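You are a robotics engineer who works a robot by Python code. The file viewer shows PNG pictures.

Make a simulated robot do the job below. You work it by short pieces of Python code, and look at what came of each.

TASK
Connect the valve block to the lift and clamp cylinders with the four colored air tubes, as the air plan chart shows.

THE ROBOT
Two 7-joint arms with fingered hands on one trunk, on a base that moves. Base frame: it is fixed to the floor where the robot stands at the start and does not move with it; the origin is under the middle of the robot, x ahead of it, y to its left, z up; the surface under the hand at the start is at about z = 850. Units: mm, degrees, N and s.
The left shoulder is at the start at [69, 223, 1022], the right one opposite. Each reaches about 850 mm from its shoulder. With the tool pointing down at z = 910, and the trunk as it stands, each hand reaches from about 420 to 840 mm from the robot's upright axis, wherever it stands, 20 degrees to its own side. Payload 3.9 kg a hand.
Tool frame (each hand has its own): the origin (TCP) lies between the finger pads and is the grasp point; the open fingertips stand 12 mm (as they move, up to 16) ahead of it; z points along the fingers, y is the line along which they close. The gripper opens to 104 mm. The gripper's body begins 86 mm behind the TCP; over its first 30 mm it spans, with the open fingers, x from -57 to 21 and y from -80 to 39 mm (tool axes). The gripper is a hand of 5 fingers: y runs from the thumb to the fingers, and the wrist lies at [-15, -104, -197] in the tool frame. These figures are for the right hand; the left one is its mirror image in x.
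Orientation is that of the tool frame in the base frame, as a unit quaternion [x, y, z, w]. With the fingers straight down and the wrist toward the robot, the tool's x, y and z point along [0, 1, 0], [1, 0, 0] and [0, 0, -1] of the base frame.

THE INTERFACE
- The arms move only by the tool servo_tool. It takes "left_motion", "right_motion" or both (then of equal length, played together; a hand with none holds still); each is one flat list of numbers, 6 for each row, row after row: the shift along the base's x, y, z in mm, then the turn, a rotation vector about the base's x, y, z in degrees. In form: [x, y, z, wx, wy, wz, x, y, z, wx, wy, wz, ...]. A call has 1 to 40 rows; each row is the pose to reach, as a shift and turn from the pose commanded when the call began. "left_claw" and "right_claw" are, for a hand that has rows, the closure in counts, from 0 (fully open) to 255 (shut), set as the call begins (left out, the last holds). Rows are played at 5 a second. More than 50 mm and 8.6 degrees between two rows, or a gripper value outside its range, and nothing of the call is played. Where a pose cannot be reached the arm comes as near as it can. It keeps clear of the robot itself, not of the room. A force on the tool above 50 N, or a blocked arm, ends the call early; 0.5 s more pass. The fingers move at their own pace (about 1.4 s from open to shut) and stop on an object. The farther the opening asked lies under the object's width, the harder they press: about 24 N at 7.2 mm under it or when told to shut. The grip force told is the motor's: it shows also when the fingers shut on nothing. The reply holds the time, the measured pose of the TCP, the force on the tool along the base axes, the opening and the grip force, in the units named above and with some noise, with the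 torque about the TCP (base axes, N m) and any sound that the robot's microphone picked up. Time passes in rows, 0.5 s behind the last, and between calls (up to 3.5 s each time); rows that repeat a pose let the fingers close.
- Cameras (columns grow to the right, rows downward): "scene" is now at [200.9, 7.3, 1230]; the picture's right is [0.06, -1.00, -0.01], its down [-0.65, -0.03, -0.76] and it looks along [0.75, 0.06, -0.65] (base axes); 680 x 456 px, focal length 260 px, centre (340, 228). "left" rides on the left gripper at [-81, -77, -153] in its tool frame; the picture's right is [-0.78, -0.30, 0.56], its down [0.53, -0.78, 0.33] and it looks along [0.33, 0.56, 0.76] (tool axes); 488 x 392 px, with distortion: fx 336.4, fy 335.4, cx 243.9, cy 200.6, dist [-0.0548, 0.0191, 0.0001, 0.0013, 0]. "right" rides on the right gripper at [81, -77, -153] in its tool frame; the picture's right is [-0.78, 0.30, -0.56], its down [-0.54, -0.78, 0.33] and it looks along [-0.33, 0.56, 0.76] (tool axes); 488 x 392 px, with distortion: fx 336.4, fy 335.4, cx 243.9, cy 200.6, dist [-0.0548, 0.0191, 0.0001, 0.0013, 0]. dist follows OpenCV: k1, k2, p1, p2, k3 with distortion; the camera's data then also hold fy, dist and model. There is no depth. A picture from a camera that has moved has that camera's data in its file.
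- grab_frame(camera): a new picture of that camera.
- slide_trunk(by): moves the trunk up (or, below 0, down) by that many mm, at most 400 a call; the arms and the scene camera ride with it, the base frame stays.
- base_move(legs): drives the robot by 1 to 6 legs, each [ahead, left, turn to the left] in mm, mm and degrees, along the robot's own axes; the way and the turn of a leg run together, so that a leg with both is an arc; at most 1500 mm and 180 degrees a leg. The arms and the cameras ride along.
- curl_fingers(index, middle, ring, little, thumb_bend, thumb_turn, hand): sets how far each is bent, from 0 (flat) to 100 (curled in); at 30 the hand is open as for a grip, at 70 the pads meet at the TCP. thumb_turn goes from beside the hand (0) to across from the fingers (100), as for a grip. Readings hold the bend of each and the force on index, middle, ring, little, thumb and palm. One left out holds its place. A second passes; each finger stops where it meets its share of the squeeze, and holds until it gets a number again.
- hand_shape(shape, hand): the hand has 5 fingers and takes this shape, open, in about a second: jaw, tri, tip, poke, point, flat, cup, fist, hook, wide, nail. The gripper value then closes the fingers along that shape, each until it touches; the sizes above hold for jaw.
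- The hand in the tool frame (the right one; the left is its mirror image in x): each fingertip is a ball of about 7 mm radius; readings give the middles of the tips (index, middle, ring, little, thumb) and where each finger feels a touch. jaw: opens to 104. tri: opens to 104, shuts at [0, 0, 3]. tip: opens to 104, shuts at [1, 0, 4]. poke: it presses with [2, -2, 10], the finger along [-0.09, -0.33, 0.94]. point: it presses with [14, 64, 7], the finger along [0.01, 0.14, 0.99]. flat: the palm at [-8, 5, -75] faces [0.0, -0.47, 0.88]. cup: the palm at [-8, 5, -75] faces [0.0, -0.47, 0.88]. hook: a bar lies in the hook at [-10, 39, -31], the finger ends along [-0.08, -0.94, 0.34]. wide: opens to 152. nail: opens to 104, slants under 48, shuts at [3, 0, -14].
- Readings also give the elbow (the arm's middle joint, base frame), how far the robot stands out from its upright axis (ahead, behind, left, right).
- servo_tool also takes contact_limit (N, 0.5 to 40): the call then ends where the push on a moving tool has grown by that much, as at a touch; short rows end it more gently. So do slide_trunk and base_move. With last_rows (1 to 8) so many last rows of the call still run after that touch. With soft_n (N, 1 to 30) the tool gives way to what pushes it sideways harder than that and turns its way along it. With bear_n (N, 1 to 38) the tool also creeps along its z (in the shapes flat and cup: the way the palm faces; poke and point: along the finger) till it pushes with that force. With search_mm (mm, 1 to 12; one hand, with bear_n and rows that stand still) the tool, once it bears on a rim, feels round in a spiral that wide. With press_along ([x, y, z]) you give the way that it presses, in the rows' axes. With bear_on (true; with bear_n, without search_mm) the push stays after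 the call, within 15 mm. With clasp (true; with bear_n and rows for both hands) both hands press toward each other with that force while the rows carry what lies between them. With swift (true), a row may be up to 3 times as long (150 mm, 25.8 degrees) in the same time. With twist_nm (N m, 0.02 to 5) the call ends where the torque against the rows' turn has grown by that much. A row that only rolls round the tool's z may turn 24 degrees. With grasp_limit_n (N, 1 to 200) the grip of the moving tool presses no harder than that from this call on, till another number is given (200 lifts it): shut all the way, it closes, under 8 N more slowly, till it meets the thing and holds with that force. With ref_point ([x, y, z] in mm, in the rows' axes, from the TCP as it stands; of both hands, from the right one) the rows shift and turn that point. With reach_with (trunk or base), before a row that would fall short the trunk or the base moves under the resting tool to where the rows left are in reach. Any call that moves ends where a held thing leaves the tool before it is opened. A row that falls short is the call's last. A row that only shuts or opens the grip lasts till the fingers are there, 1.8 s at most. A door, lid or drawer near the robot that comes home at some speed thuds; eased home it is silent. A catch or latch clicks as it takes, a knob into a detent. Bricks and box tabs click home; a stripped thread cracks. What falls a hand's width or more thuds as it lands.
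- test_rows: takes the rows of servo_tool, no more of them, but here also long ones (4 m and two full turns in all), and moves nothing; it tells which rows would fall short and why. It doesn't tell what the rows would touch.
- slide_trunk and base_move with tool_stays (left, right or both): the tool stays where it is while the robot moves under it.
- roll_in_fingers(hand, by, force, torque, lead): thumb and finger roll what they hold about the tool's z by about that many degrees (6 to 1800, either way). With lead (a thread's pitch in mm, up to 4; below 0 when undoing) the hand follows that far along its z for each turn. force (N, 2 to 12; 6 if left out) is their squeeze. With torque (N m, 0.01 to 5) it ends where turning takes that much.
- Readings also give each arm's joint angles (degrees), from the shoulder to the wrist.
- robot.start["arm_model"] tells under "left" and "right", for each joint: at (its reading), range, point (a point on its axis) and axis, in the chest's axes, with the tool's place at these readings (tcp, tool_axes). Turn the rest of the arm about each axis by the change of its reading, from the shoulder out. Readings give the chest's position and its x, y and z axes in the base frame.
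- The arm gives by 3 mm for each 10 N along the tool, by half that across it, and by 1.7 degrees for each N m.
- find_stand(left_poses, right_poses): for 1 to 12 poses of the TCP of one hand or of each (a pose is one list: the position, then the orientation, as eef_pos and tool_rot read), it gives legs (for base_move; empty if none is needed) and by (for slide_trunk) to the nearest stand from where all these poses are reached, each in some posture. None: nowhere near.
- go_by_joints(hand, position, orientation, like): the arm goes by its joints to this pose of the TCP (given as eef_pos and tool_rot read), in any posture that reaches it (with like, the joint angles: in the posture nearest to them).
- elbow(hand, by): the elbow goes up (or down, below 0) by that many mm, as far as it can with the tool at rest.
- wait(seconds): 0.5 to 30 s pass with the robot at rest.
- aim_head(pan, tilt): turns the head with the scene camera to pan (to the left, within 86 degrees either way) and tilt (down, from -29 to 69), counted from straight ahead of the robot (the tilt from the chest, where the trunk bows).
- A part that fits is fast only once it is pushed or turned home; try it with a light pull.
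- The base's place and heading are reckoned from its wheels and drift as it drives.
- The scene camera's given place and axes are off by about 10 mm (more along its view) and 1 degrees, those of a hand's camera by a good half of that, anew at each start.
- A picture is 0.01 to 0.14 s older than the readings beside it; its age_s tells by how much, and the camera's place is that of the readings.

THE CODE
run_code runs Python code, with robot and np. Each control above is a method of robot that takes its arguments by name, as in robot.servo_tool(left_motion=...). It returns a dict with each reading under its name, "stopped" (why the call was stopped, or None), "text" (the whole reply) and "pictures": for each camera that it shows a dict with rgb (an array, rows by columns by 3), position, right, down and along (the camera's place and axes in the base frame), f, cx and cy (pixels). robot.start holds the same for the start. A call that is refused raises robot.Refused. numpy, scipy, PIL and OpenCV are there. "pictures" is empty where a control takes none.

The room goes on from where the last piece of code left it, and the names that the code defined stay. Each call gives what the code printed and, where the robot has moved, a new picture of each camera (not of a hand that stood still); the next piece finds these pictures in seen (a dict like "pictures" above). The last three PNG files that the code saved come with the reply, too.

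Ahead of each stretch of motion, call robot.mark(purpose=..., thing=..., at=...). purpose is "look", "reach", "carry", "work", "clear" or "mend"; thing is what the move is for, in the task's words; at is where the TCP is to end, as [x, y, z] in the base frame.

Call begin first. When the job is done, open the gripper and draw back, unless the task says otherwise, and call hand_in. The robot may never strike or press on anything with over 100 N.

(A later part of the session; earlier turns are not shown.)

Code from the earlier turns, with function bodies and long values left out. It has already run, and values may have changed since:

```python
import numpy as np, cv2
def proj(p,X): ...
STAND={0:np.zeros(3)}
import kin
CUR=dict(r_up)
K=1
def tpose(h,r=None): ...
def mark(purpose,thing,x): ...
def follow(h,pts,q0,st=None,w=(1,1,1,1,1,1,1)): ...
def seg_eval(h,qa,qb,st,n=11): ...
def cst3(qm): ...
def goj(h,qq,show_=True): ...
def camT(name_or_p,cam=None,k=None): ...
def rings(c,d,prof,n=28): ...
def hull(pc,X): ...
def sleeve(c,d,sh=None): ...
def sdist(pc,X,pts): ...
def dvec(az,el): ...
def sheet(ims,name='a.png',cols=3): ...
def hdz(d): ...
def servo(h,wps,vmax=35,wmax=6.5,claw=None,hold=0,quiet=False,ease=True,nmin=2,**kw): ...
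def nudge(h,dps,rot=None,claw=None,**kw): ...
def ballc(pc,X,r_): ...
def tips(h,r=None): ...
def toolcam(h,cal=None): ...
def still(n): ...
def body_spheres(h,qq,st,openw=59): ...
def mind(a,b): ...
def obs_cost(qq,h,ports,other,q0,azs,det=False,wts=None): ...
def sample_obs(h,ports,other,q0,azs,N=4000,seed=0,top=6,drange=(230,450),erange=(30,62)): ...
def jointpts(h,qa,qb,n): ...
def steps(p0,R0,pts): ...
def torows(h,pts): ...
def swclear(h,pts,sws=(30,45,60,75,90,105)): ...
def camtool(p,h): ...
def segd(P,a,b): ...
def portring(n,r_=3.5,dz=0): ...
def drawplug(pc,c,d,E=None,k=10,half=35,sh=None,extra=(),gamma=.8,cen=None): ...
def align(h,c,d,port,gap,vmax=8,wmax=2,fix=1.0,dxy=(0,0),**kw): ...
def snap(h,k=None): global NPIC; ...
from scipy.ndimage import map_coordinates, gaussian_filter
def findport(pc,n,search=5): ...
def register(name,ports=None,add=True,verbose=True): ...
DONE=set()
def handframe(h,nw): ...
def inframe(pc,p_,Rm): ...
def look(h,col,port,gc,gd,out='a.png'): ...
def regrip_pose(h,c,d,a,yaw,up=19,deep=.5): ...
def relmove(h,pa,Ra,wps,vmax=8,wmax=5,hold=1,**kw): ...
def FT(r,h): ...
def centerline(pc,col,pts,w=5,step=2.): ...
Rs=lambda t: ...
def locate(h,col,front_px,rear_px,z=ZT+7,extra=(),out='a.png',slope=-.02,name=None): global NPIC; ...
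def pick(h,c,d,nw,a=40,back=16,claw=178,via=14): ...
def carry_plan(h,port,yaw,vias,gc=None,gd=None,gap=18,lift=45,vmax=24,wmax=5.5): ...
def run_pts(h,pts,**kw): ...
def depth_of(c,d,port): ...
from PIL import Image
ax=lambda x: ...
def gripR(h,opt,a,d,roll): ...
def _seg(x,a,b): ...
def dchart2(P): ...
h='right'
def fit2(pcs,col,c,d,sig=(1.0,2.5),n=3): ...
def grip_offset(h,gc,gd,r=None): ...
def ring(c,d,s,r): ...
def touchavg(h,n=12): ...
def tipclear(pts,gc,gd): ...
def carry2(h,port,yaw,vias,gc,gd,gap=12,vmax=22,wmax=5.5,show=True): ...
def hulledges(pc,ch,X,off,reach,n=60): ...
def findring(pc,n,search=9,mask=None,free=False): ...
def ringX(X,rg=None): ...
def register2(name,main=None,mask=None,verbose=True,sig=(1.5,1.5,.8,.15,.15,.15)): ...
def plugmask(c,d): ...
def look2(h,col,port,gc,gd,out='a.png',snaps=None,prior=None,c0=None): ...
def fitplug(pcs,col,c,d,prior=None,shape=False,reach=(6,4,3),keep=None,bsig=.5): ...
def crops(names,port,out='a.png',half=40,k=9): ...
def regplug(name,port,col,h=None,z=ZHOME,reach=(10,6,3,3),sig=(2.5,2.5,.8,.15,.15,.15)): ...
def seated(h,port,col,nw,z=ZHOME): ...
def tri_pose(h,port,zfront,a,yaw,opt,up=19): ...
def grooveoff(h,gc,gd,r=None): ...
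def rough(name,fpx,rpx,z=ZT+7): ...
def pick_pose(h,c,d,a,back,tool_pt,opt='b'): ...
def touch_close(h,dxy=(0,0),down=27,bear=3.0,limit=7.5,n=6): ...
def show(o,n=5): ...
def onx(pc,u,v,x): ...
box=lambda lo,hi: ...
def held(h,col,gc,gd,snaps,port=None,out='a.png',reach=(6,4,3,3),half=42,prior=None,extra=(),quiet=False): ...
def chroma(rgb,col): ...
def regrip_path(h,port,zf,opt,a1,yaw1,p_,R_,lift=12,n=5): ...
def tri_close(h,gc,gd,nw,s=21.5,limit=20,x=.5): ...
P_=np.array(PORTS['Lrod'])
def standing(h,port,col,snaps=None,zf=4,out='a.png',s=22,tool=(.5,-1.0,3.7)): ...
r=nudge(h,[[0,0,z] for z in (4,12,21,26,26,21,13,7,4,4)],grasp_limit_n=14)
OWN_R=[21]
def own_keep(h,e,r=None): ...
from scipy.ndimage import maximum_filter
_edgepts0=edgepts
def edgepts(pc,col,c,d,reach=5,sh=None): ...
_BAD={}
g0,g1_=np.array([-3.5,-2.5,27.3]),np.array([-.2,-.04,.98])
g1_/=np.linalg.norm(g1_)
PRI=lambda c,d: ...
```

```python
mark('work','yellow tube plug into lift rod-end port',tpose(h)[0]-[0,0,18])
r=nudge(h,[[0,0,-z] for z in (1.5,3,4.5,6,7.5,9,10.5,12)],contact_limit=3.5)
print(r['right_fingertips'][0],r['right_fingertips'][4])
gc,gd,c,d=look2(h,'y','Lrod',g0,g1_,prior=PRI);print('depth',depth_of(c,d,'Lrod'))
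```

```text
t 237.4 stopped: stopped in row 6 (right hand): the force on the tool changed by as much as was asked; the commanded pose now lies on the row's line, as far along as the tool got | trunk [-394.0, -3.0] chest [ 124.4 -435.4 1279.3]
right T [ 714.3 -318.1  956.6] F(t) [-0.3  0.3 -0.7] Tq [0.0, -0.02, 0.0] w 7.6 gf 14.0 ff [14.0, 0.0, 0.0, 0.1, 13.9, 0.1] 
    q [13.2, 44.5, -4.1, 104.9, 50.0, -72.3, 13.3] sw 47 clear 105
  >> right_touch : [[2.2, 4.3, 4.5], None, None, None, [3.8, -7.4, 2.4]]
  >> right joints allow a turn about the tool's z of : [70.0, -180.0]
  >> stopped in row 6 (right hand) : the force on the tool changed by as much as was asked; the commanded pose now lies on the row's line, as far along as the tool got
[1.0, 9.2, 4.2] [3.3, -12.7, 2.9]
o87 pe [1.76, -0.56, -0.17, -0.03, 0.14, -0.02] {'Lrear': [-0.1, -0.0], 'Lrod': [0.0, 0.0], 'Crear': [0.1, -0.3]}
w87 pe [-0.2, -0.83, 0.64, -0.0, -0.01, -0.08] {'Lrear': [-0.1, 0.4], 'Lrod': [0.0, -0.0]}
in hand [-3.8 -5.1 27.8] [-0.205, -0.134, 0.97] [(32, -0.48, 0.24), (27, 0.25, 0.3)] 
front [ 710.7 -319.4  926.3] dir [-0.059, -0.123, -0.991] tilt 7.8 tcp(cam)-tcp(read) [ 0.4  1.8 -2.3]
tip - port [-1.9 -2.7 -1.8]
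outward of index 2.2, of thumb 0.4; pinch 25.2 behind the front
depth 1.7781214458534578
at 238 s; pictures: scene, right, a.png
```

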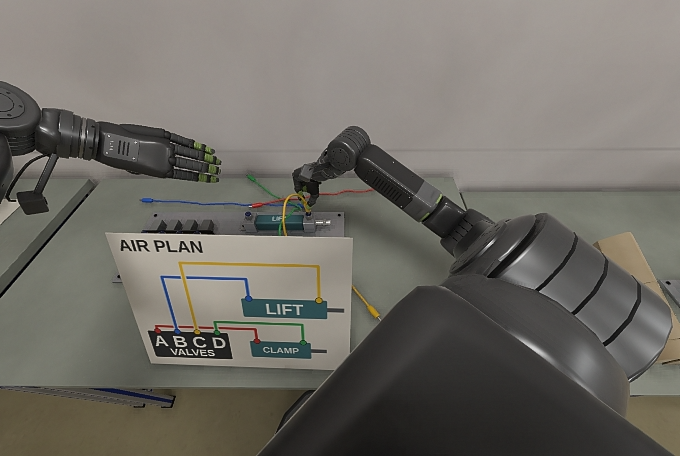

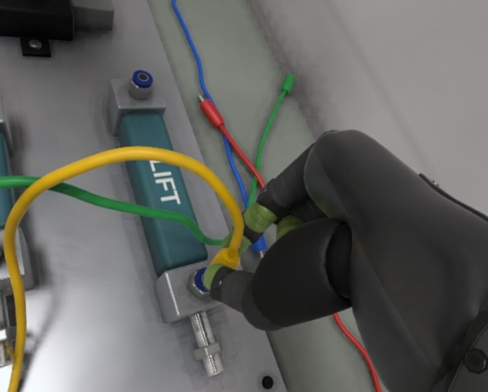

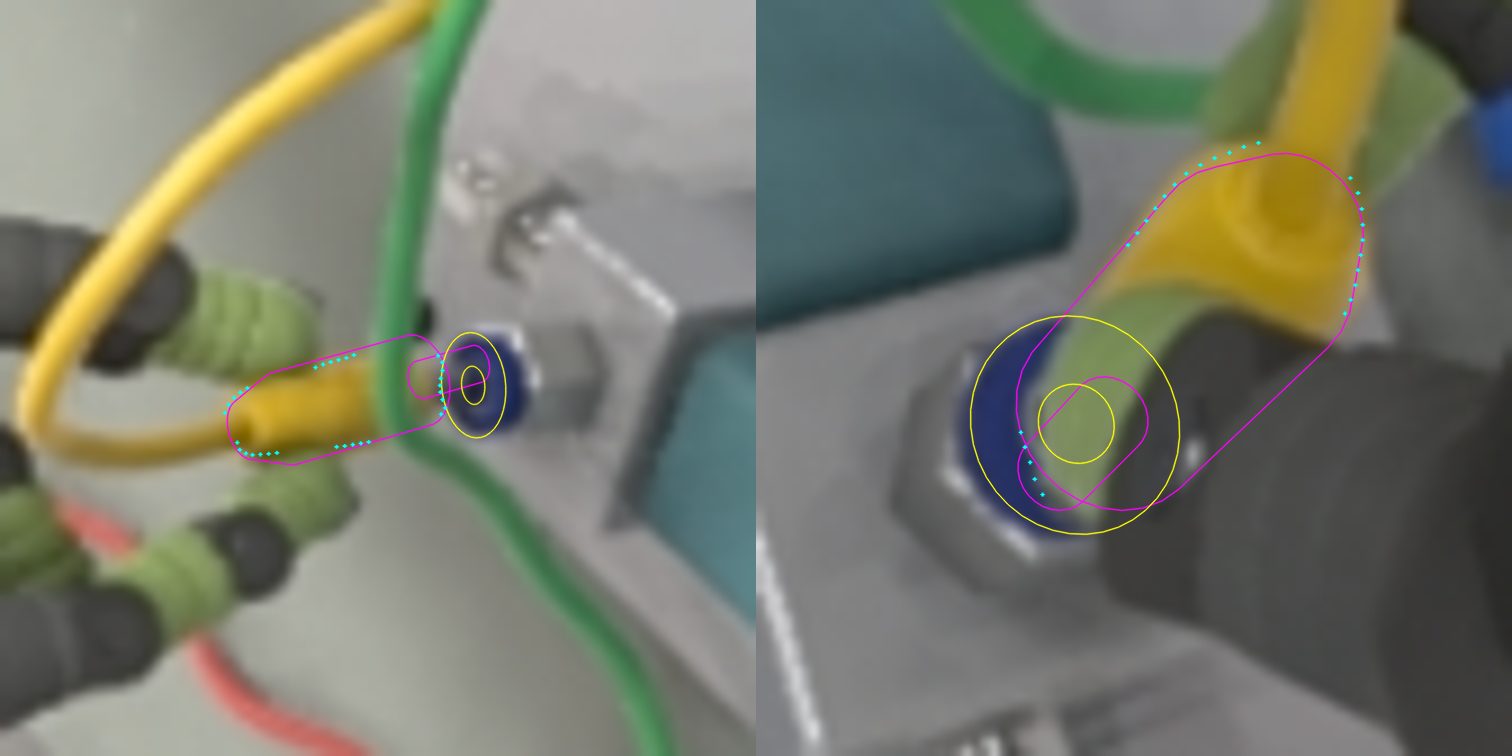

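```python
def _edgepts0(pc,col,c,d,reach=5,sh=None):
    ch=chroma(pc['rgb'],col);poly,_=hull(pc,sleeve(c,d,sh));cen=poly.mean(0);pp=np.r_[poly,poly[:1]];L_=np.r_[0,np.cumsum(np.linalg.norm(np.diff(pp,axis=0),axis=1))]
    ss=np.linspace(0,L_[-1],70,endpoint=False);f=lambda x:np.c_[np.interp(x%L_[-1],L_,pp[:,0]),np.interp(x%L_[-1],L_,pp[:,1])]
    P=f(ss);tg=f(ss+.7)-f(ss-.7);N=np.c_[tg[:,1],-tg[:,0]];N/=np.linalg.norm(N,axis=1,keepdims=True);N*=np.sign(((P-cen)*N).sum(1))[:,None]
    tt=np.arange(-reach,reach+.01,.25);G=P[:,None]+tt[None,:,None]*N[:,None]
    Vv=map_coordinates(ch,[G[...,1],G[...,0]],order=1,mode='nearest');out=[];top=np.percentile(Vv,92)
    for i in range(len(P)):
        v=Vv[i];hi=v[:len(v)//2+1].max();lo=v[len(v)//2:].min()
        if hi<.38*top or hi-lo<.35*top or lo>.4*top: continue
        m=(hi+lo)/2;j=np.where((v[:-1]>=m)&(v[1:]<m))[0]
        if len(j)==0: continue
        j=j[np.argmin(abs(tt[j]))];t_=tt[j]+.25*(v[j]-m)/(v[j]-v[j+1]);x=P[i]+t_*N[i]
        if 1<x[0]<ch.shape[1]-2 and 1<x[1]<ch.shape[0]-2: out.append(x)
    return np.array(out).reshape(-1,2)
PRI=lambda c,d:[((c-23*d)[1]+2)/.5,(d[0]-g1_[0])/.08,(d[1]-g1_[1])/.05]
for k_ in (85,86,87):
    gc,gd,c,d=held(h,'y',g0,g1_,[(f'o{k_}',f'w{k_}')],'Lrod',prior=PRI,reach=(5,3,3))
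ims=[drawplug(camT(f'o{k_}'),None,None,None,k=16,half=16,cen=P_+[0,0,8]) for k_ in (85,86,87)];ims2=[drawplug(camT(f'w{k_}'),None,None,None,k=8,half=32,cen=P_+[0,0,20]) for k_ in (85,86,87)]
Image.fromarray(np.vstack([np.hstack(ims),np.hstack(ims2)])).save('b.png')
```

```text
in hand [-3.6 -3.2 27.1] [-0.222, -0.055, 0.974] [(36, -0.47, 0.19), (25, 0.06, 0.2)] 
front [ 712.  -318.4  927.3] dir [0.003, -0.072, -0.997] tilt 4.1 tcp(cam)-tcp(read) [ 1.4  2.1 -1.9]
tip - port [ 0.1 -1.2 -0.9]
in hand [-3.8 -3.4 24.6] [-0.27, -0.063, 0.961] [(35, -0.54, 0.35), (27, -0.42, 0.08)] 
front [ 712.4 -318.3  933.7] dir [0.035, -0.113, -0.993] tilt 6.8 tcp(cam)-tcp(read) [ 1.   2.  -2.3]
tip - port [ 0.9 -1.5  5.7]
in hand [-3.6 -3.7 26.1] [-0.231, -0.079, 0.97] [(29, -0.4, 0.15), (26, -0.22, 0.21)] 
front [ 711.6 -318.4  928. ] dir [-0.003, -0.097, -0.995] tilt 5.6 tcp(cam)-tcp(read) [ 0.4  1.8 -2.3]
tip - port [-0.3 -1.5 -0. ]
at 238 s; pictures: a.png, b.png
```

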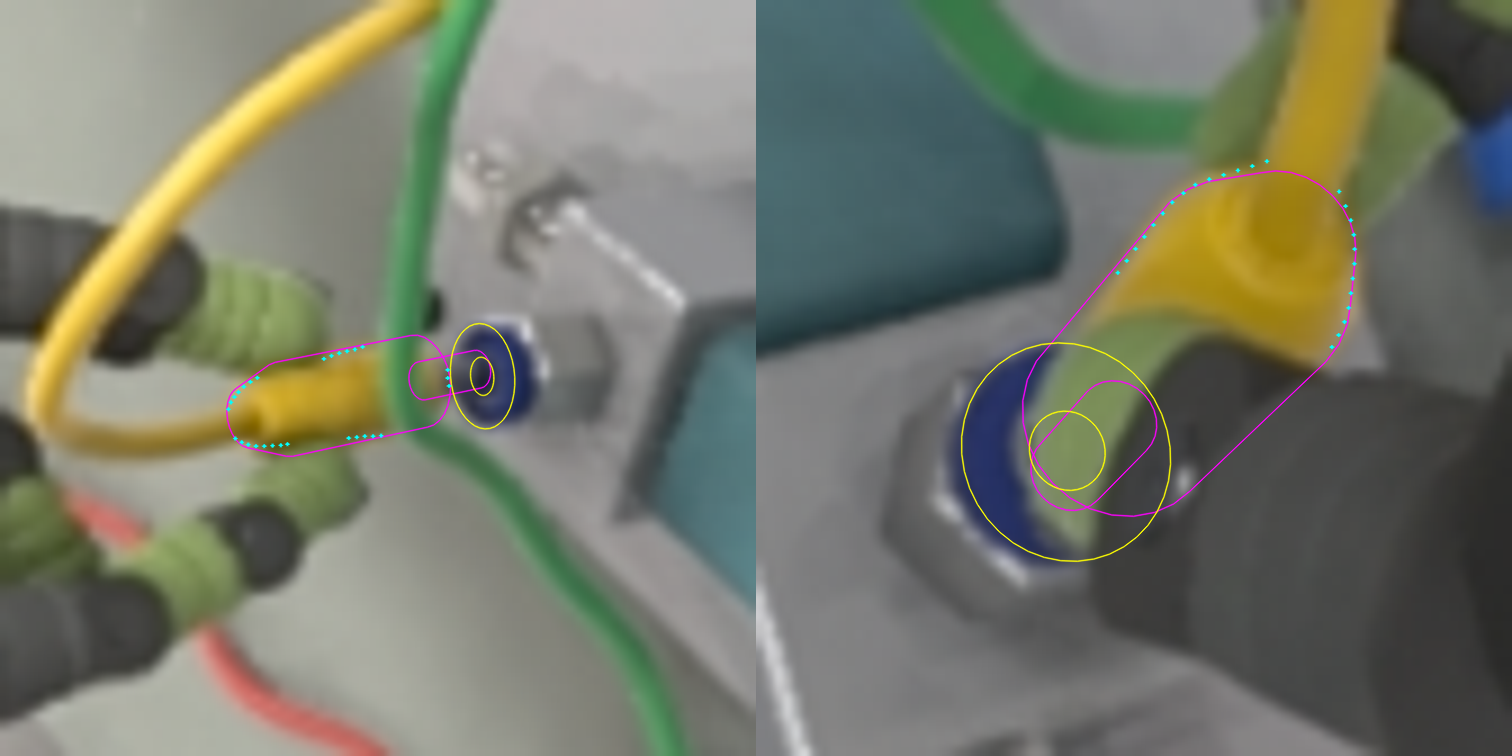

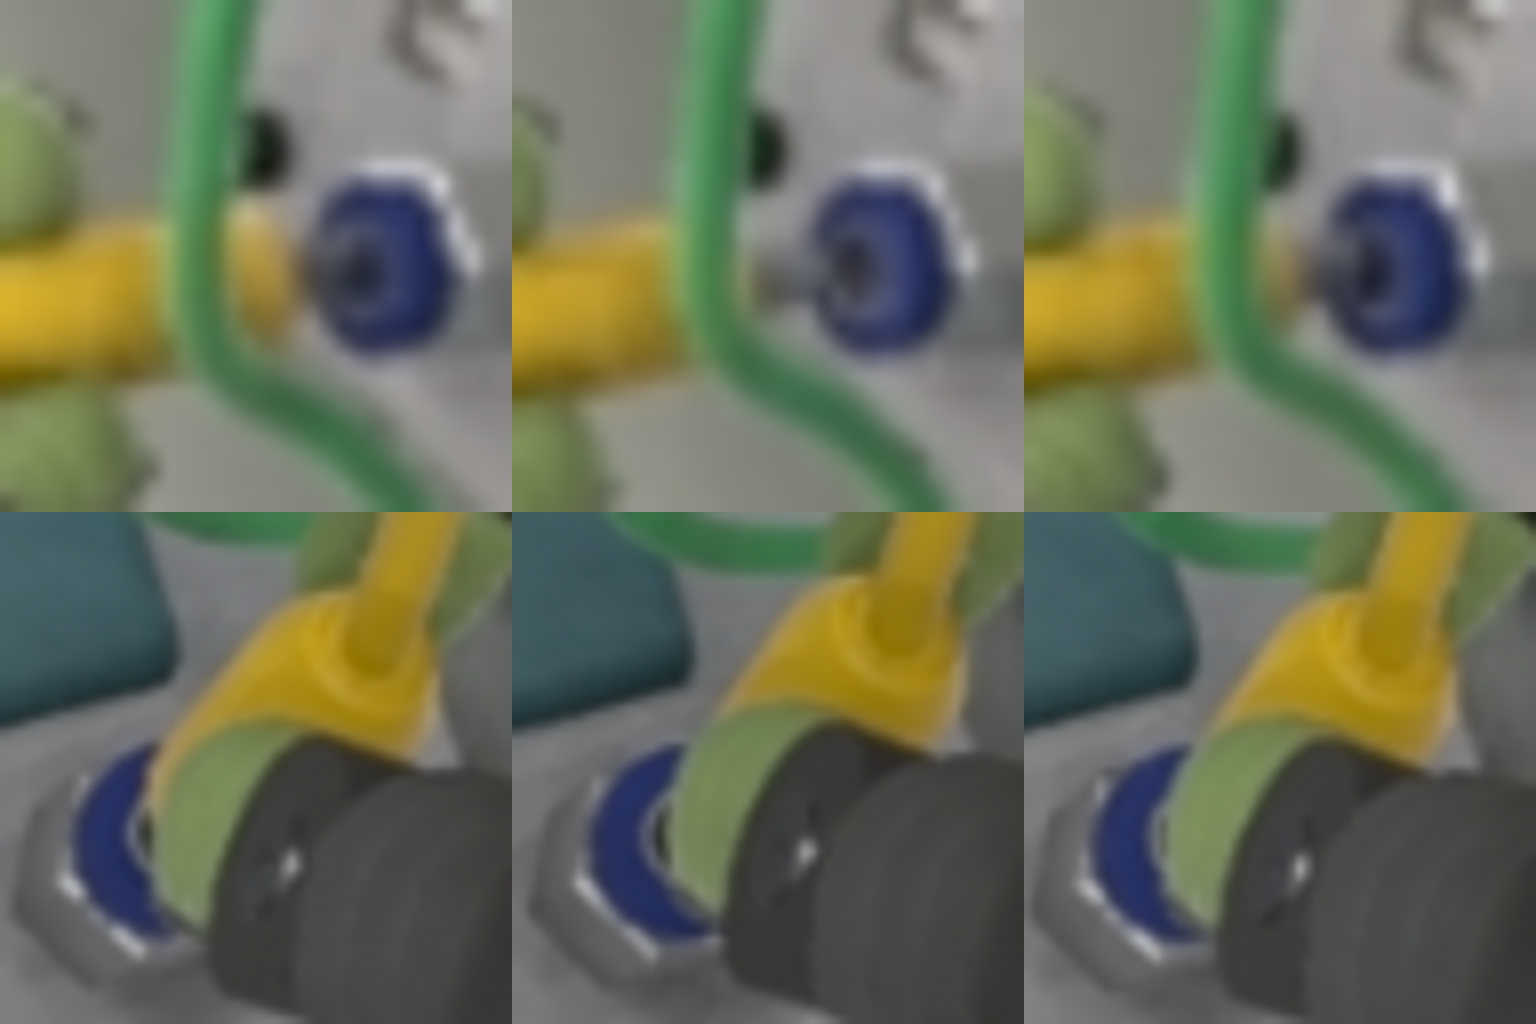

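```python
import inspect
names=[k for k,v in list(globals().items()) if inspect.isfunction(v)]
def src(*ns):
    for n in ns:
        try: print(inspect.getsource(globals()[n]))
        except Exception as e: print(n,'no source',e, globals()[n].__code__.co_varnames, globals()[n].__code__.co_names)
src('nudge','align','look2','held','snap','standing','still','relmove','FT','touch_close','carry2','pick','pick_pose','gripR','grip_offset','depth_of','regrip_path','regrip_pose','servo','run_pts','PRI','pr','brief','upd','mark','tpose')
```

```text
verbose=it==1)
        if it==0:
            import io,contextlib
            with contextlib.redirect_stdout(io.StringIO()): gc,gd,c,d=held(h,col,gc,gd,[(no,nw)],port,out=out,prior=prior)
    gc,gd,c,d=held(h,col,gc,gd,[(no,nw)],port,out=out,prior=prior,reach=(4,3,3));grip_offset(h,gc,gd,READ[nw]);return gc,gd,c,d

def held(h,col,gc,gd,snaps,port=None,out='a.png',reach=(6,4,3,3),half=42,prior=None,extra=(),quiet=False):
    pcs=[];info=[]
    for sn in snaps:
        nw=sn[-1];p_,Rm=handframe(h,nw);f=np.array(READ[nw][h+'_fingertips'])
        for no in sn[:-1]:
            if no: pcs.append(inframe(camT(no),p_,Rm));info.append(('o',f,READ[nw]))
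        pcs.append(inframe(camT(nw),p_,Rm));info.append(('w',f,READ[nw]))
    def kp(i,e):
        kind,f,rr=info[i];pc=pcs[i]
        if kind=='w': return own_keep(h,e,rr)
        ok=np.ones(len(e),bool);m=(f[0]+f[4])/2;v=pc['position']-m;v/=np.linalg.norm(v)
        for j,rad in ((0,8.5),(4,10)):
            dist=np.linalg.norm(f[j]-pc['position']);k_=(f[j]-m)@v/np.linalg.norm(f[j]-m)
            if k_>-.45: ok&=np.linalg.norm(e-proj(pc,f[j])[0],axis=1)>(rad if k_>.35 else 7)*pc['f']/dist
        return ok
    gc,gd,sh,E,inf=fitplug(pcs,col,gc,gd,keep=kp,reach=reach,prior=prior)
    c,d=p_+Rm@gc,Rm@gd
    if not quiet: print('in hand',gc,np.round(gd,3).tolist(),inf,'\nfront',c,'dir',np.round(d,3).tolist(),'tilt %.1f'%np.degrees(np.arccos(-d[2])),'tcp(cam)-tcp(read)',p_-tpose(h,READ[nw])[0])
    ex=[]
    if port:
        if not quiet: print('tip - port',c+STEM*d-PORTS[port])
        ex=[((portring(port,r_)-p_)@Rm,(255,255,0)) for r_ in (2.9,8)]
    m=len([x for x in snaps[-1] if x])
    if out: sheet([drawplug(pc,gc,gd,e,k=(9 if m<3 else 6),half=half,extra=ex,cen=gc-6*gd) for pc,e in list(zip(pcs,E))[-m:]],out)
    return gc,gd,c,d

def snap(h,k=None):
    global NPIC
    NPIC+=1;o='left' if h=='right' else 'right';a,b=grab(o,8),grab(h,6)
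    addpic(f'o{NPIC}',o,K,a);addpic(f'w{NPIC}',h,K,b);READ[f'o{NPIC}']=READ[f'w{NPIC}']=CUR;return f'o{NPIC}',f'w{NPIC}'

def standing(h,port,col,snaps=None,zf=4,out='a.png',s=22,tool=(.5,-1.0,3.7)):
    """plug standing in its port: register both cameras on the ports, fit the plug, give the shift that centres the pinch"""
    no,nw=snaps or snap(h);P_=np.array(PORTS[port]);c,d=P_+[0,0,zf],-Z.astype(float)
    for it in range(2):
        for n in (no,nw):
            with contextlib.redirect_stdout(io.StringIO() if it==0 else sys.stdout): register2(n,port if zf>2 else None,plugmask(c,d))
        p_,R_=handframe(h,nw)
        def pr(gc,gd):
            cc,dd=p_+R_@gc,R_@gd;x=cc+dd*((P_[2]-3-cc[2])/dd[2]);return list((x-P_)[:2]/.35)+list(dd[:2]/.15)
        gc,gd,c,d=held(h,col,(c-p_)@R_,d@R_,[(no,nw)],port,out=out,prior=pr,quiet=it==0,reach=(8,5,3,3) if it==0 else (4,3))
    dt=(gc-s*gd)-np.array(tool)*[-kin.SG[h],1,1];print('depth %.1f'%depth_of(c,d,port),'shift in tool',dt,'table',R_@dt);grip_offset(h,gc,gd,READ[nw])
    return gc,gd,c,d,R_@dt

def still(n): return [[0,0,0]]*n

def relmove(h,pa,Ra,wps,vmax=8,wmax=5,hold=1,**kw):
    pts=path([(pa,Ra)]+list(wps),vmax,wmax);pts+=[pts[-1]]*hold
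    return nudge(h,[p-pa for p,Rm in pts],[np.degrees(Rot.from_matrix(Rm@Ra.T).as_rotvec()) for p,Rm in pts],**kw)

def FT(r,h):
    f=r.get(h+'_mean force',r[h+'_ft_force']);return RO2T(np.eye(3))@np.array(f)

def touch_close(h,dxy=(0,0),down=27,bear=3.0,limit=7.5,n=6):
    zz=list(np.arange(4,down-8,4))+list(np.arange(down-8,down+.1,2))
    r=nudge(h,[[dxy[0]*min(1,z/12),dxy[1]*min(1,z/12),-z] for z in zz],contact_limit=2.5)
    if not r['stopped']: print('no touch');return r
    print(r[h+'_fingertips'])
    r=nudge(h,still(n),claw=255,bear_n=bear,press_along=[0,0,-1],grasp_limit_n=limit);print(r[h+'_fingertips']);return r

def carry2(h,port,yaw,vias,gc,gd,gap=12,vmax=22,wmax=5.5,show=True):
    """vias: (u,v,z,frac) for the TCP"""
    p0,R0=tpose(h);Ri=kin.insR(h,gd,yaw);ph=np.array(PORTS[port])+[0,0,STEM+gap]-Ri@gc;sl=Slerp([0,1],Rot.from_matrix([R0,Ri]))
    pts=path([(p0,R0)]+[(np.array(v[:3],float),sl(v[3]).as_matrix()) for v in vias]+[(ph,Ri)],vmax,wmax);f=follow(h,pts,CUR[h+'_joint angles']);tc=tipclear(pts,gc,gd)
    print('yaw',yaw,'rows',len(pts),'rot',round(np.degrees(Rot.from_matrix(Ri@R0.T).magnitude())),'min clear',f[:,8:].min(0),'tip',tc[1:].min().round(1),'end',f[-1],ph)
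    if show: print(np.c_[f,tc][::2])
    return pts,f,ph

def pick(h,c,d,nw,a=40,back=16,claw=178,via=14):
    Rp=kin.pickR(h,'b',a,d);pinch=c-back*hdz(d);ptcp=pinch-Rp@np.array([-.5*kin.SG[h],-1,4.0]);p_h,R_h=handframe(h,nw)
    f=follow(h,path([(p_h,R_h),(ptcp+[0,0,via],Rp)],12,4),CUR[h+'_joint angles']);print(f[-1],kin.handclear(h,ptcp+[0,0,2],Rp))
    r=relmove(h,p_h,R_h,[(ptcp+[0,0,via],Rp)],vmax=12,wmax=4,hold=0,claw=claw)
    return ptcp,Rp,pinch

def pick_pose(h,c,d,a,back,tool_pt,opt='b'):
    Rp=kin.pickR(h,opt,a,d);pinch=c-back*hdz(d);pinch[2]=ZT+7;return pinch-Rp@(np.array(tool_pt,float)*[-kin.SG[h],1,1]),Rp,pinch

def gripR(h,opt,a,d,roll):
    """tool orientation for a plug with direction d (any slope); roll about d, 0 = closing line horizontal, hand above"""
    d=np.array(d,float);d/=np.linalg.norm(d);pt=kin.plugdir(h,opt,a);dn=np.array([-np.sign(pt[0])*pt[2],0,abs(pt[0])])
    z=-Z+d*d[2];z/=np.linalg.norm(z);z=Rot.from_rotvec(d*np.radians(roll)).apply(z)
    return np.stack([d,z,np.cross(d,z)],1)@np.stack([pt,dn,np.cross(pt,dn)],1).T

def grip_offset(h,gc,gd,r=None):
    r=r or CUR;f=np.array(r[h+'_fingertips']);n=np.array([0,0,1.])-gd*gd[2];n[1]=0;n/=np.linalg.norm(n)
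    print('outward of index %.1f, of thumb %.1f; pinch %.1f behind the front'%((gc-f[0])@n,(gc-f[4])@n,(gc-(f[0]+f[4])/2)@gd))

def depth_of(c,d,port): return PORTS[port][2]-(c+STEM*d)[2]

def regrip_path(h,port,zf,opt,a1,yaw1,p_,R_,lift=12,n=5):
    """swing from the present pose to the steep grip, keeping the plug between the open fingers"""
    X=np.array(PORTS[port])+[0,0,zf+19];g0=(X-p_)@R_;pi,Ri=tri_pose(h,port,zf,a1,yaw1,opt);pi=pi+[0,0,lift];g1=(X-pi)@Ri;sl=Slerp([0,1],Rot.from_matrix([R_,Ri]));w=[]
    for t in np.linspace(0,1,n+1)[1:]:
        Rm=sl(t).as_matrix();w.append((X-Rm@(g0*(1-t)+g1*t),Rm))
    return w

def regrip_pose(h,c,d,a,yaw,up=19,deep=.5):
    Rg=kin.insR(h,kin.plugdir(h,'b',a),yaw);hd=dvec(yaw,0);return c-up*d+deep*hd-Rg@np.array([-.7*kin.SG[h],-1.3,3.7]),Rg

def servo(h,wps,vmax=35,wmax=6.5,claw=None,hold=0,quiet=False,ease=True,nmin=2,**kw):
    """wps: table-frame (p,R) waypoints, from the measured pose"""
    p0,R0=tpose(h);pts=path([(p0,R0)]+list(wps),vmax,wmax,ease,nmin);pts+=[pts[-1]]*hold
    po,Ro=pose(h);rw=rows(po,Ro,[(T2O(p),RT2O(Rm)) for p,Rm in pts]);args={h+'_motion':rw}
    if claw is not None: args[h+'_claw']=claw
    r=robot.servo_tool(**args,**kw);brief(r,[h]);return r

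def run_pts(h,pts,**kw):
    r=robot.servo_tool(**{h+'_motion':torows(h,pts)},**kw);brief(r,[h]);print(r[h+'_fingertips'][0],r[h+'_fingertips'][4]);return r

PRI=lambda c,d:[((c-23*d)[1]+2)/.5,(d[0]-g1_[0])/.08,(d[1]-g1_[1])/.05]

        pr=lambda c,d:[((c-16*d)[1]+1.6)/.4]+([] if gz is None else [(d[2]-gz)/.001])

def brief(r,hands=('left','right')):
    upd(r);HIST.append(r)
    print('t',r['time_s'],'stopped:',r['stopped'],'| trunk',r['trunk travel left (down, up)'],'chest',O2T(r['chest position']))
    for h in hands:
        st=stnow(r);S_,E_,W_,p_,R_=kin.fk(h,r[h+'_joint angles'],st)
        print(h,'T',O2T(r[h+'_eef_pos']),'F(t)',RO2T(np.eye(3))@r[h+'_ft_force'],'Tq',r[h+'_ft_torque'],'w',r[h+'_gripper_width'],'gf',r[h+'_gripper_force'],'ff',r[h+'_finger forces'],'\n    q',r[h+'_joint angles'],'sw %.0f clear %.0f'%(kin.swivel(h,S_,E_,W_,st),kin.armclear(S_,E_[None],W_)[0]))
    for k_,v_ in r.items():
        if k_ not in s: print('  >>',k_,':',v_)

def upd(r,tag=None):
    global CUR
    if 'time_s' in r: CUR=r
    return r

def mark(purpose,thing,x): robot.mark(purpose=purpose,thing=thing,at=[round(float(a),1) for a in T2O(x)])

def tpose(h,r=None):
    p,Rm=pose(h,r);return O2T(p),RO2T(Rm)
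at 238 s; pictures: none, as the robot has not moved
```

```python
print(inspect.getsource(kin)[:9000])
print(STAND, K, DONE)
sn=snap('right')
from PIL import Image
sheet([Image.fromarray(camT(n)['rgb']).resize((976,784)) for n in sn],'a.png',cols=2)
```

```text
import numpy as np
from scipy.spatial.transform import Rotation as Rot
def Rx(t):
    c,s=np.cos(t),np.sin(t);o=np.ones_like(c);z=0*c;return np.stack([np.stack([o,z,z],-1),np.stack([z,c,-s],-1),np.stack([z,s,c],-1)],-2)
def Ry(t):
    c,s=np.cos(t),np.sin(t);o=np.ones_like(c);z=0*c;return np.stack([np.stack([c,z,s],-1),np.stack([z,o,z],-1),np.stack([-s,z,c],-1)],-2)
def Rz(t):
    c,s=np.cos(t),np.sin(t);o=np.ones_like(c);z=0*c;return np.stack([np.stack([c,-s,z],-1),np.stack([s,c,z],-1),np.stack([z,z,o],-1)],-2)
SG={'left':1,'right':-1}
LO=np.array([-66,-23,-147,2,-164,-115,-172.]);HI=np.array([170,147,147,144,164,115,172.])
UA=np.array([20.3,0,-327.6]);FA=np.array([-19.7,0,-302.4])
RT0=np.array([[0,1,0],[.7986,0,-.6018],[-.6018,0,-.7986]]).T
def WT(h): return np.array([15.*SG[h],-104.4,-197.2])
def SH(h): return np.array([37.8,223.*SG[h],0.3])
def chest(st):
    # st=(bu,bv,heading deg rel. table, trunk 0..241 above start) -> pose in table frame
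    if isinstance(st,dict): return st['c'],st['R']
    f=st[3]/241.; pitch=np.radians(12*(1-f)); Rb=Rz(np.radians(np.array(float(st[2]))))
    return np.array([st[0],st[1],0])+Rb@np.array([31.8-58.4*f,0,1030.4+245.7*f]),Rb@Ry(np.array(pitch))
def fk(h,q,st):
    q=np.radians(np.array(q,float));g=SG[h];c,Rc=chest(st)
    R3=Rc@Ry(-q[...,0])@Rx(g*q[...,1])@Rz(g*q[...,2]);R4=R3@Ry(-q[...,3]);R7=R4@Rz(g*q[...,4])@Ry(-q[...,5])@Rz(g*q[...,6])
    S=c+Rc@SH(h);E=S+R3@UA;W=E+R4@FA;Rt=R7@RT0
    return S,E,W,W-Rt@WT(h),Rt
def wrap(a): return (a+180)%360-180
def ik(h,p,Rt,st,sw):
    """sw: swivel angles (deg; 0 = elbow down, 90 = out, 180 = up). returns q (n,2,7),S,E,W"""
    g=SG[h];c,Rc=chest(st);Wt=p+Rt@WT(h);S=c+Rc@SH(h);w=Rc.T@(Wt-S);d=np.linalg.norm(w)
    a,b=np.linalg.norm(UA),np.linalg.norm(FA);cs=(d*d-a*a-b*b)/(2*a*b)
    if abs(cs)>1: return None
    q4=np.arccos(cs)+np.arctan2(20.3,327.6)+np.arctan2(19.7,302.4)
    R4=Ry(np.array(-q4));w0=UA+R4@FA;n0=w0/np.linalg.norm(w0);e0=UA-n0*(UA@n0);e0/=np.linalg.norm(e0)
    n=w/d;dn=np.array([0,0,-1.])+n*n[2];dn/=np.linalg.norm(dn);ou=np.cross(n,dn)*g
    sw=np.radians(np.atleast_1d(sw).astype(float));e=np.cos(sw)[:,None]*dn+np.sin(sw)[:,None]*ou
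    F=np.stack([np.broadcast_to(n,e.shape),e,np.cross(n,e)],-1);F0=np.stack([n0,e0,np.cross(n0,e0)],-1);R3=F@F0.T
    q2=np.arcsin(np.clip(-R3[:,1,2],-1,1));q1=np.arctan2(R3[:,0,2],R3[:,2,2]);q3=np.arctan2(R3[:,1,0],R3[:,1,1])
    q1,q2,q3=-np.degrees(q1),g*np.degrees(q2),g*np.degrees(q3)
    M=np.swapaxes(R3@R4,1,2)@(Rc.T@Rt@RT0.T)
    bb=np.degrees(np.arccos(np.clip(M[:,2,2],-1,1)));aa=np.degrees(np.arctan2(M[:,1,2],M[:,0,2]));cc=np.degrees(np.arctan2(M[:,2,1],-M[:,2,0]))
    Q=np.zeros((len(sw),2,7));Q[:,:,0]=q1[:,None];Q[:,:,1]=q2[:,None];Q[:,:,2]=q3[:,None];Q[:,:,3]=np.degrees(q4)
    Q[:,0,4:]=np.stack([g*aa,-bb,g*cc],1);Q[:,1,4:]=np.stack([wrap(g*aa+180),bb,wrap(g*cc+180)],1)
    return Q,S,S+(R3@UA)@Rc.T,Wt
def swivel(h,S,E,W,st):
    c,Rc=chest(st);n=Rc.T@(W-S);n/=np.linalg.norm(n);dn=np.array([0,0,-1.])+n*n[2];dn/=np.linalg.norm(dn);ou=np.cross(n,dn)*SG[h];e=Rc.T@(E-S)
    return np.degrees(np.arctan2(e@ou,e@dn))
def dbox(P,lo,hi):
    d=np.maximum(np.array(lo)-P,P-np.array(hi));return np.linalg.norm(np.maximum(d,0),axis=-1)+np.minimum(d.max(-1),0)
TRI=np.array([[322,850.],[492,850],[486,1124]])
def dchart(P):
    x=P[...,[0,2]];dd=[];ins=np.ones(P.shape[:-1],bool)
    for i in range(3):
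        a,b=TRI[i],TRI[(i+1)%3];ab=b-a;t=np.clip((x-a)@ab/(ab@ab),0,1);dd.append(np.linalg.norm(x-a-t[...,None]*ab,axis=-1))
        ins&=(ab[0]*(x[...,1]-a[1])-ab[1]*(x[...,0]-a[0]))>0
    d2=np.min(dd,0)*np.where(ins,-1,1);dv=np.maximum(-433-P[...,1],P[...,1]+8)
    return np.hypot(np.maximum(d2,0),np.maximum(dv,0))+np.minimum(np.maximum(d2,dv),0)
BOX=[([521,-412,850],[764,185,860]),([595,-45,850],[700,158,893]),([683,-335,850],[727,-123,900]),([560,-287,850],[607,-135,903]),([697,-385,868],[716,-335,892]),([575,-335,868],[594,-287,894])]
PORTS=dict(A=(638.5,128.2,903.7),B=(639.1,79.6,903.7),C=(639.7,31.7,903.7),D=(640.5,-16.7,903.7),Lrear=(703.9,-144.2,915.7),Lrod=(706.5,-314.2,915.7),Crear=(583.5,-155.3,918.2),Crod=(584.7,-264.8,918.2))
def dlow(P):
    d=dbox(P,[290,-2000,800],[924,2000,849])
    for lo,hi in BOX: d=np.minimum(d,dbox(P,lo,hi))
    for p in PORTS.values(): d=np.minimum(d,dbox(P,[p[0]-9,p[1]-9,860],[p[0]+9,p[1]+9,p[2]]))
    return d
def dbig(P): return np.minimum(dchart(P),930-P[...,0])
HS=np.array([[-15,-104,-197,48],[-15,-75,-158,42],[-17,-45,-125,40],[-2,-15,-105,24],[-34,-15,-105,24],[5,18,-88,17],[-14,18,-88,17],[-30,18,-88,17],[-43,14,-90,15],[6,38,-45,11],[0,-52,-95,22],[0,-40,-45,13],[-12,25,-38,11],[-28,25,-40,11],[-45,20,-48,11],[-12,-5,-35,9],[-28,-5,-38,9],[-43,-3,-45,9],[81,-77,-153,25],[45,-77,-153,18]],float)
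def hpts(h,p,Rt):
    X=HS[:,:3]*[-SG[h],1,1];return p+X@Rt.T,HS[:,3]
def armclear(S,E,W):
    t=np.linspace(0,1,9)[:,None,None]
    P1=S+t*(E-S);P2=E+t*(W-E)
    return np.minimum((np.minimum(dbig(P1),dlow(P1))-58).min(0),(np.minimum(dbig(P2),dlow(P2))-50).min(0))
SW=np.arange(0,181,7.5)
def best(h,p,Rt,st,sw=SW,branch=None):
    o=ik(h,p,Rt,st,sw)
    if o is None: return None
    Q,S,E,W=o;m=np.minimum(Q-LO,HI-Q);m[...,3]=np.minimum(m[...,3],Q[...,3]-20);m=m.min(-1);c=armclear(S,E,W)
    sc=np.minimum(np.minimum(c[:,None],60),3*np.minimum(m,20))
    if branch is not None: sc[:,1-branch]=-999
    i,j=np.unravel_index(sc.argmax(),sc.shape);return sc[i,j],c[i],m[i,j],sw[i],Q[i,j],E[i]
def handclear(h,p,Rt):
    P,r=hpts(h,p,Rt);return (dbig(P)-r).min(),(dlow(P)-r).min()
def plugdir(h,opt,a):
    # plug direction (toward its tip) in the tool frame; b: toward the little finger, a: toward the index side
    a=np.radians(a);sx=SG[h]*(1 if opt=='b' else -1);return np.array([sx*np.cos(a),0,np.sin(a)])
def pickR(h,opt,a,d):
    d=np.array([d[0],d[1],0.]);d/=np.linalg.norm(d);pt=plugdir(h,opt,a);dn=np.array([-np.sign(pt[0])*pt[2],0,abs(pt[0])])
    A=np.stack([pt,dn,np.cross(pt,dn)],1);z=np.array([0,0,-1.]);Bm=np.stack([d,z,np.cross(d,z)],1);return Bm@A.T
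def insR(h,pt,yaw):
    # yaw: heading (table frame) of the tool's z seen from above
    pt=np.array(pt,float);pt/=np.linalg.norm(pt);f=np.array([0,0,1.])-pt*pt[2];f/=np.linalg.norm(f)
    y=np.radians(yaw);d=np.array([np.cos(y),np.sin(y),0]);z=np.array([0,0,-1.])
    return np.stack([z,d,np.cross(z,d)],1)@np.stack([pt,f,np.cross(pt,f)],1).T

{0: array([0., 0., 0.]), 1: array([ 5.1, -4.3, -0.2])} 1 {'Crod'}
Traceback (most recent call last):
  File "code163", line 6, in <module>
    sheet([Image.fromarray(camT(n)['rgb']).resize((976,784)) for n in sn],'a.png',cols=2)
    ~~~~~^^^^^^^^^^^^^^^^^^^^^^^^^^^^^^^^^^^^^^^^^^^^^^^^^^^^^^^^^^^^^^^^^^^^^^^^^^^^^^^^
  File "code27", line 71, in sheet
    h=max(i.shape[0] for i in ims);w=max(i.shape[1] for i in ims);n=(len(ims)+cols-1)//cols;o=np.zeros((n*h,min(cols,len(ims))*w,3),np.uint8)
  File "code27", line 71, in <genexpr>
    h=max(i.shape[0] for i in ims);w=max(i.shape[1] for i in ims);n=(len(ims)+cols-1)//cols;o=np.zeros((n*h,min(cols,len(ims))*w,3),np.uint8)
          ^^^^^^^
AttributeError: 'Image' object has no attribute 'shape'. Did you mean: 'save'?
at 238 s; pictures: none, as the robot has not moved
```

```python
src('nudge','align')
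import cv2
sheet([cv2.resize(camT(n)['rgb'],(976,784),interpolation=cv2.INTER_CUBIC) for n in sn],'b.png',cols=2)
gc,gd,c,d=look2('right','y','Lrod',gc,gd,snaps=sn,prior=PRI)
```

```text
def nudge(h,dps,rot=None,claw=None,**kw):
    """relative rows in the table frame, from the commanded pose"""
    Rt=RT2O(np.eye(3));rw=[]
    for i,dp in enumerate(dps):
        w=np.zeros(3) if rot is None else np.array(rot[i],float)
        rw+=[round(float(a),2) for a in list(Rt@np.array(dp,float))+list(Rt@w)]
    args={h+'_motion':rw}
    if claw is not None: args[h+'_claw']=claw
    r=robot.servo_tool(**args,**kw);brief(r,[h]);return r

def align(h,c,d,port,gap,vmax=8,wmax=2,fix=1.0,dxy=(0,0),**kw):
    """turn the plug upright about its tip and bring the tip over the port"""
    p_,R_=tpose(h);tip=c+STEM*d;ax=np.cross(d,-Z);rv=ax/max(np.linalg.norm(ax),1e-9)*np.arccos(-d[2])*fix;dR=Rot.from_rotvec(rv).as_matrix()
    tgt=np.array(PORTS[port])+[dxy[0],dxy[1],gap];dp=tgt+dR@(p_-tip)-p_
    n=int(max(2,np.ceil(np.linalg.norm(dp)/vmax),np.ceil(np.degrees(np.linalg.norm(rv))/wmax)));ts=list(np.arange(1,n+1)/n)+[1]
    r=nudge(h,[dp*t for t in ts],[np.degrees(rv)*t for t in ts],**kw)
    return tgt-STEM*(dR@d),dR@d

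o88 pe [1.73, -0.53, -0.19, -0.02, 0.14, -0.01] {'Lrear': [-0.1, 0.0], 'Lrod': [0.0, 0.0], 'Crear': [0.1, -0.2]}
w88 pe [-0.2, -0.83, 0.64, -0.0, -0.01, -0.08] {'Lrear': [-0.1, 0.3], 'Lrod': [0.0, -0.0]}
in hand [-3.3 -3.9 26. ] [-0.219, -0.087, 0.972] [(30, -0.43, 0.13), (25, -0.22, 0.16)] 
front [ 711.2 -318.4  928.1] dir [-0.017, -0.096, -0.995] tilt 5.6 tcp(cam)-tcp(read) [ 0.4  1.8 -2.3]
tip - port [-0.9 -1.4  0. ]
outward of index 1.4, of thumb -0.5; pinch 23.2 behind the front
at 238 s; pictures: b.png, a.png
```

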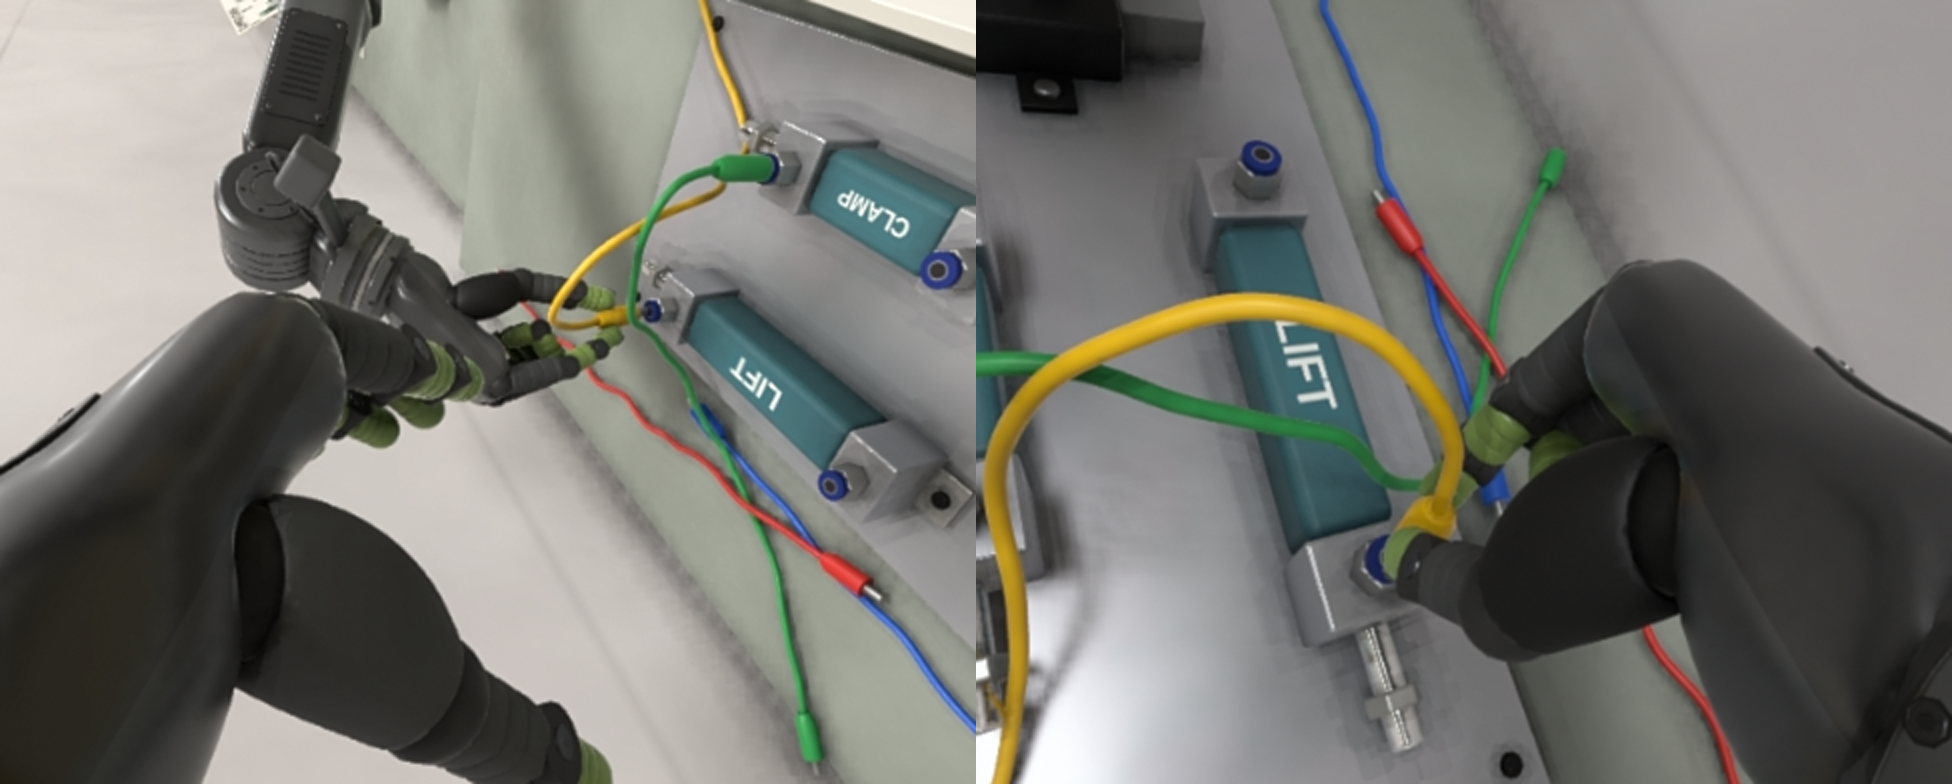

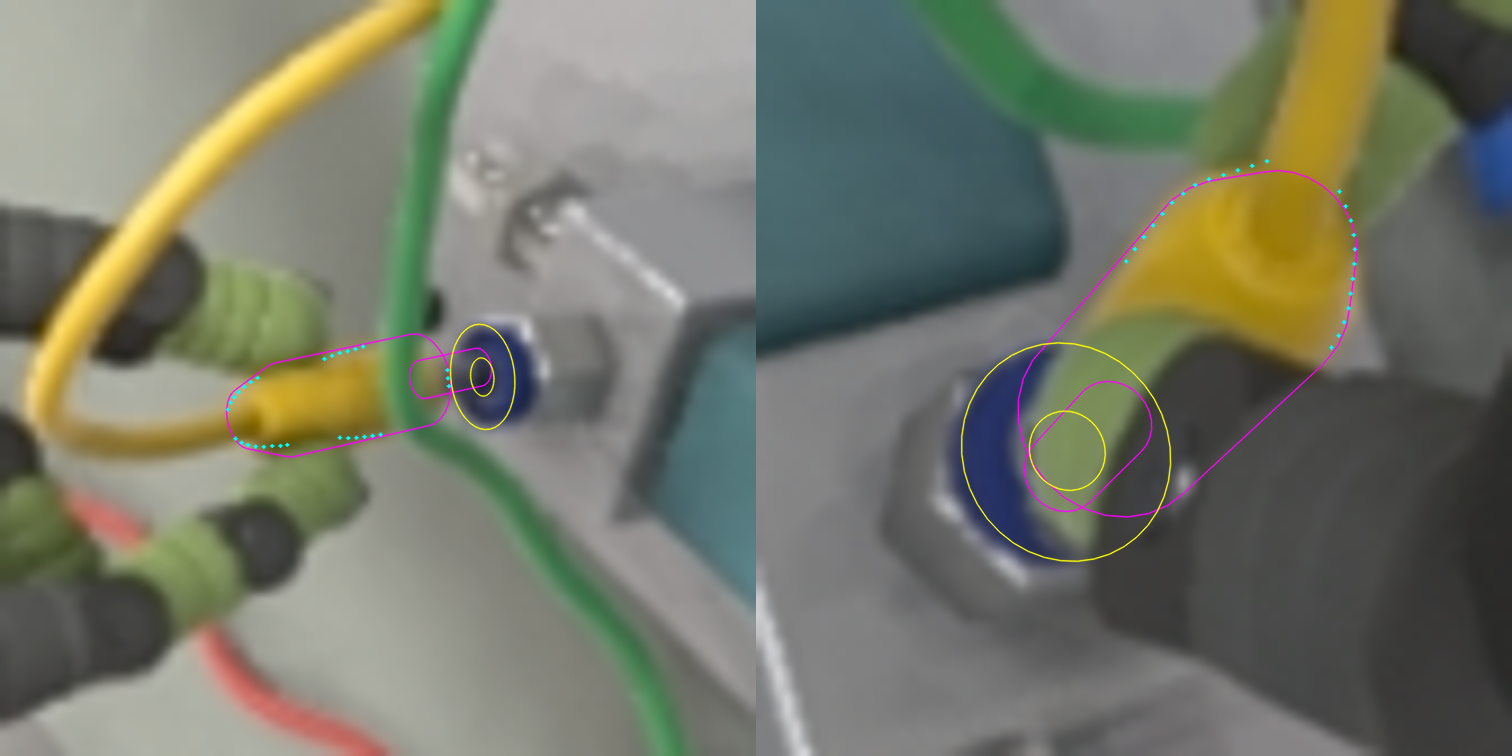

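```python
h='right'
p_,R_=tpose(h)
mark('carry','yellow tube plug into the lift cylinder rod-end port',p_+[0,0,-11])
c,d=align(h,c,d,'Lrod',1.6,wmax=2.5)
g0,g1_=gc.copy(),gd.copy()
gc,gd,c,d=look2(h,'y','Lrod',gc,gd,prior=PRI)
```

```text
t 238.7 stopped: None | trunk [-394.0, -3.0] chest [ 124.  -435.4 1279.3]
right T [ 713.4 -320.5  958.9] F(t) [-0.8 -0.2 -0.4] Tq [-0.02, 0.0, -0.01] w 7.6 gf 13.8 ff [13.9, 0.0, 0.1, 0.1, 14.1, 0.0] 
    q [8.4, 44.3, 0.2, 106.3, 52.4, -66.7, 11.3] sw 47 clear 109
  >> right_touch : [[1.9, 5.2, 3.9], None, None, None, [2.9, -7.9, 2.7]]
  >> right joints allow a turn about the tool's z of : [80.0, -180.0]
o89 pe [1.92, -0.58, -0.25, -0.03, 0.11, -0.03] {'Lrear': [-0.0, -0.1], 'Lrod': [0.0, 0.0], 'Crear': [0.1, -0.2]}
w89 pe [-0.43, 0.1, 0.6, -0.05, -0.02, -0.08] {'Lrear': [-0.1, 0.5], 'Lrod': [0.0, -0.0]}
in hand [-4.5 -3.7 24.5] [-0.287, -0.077, 0.955] [(33, -0.46, 0.34), (21, -0.3, 0.1)] 
front [ 712.7 -319.3  932.3] dir [0.056, -0.045, -0.997] tilt 4.1 tcp(cam)-tcp(read) [ 1.1  1.9 -1.4]
tip - port [ 1.4 -1.8  4.2]
outward of index 1.0, of thumb -0.8; pinch 22.1 behind the front
at 239 s; pictures: scene, right, a.png
```

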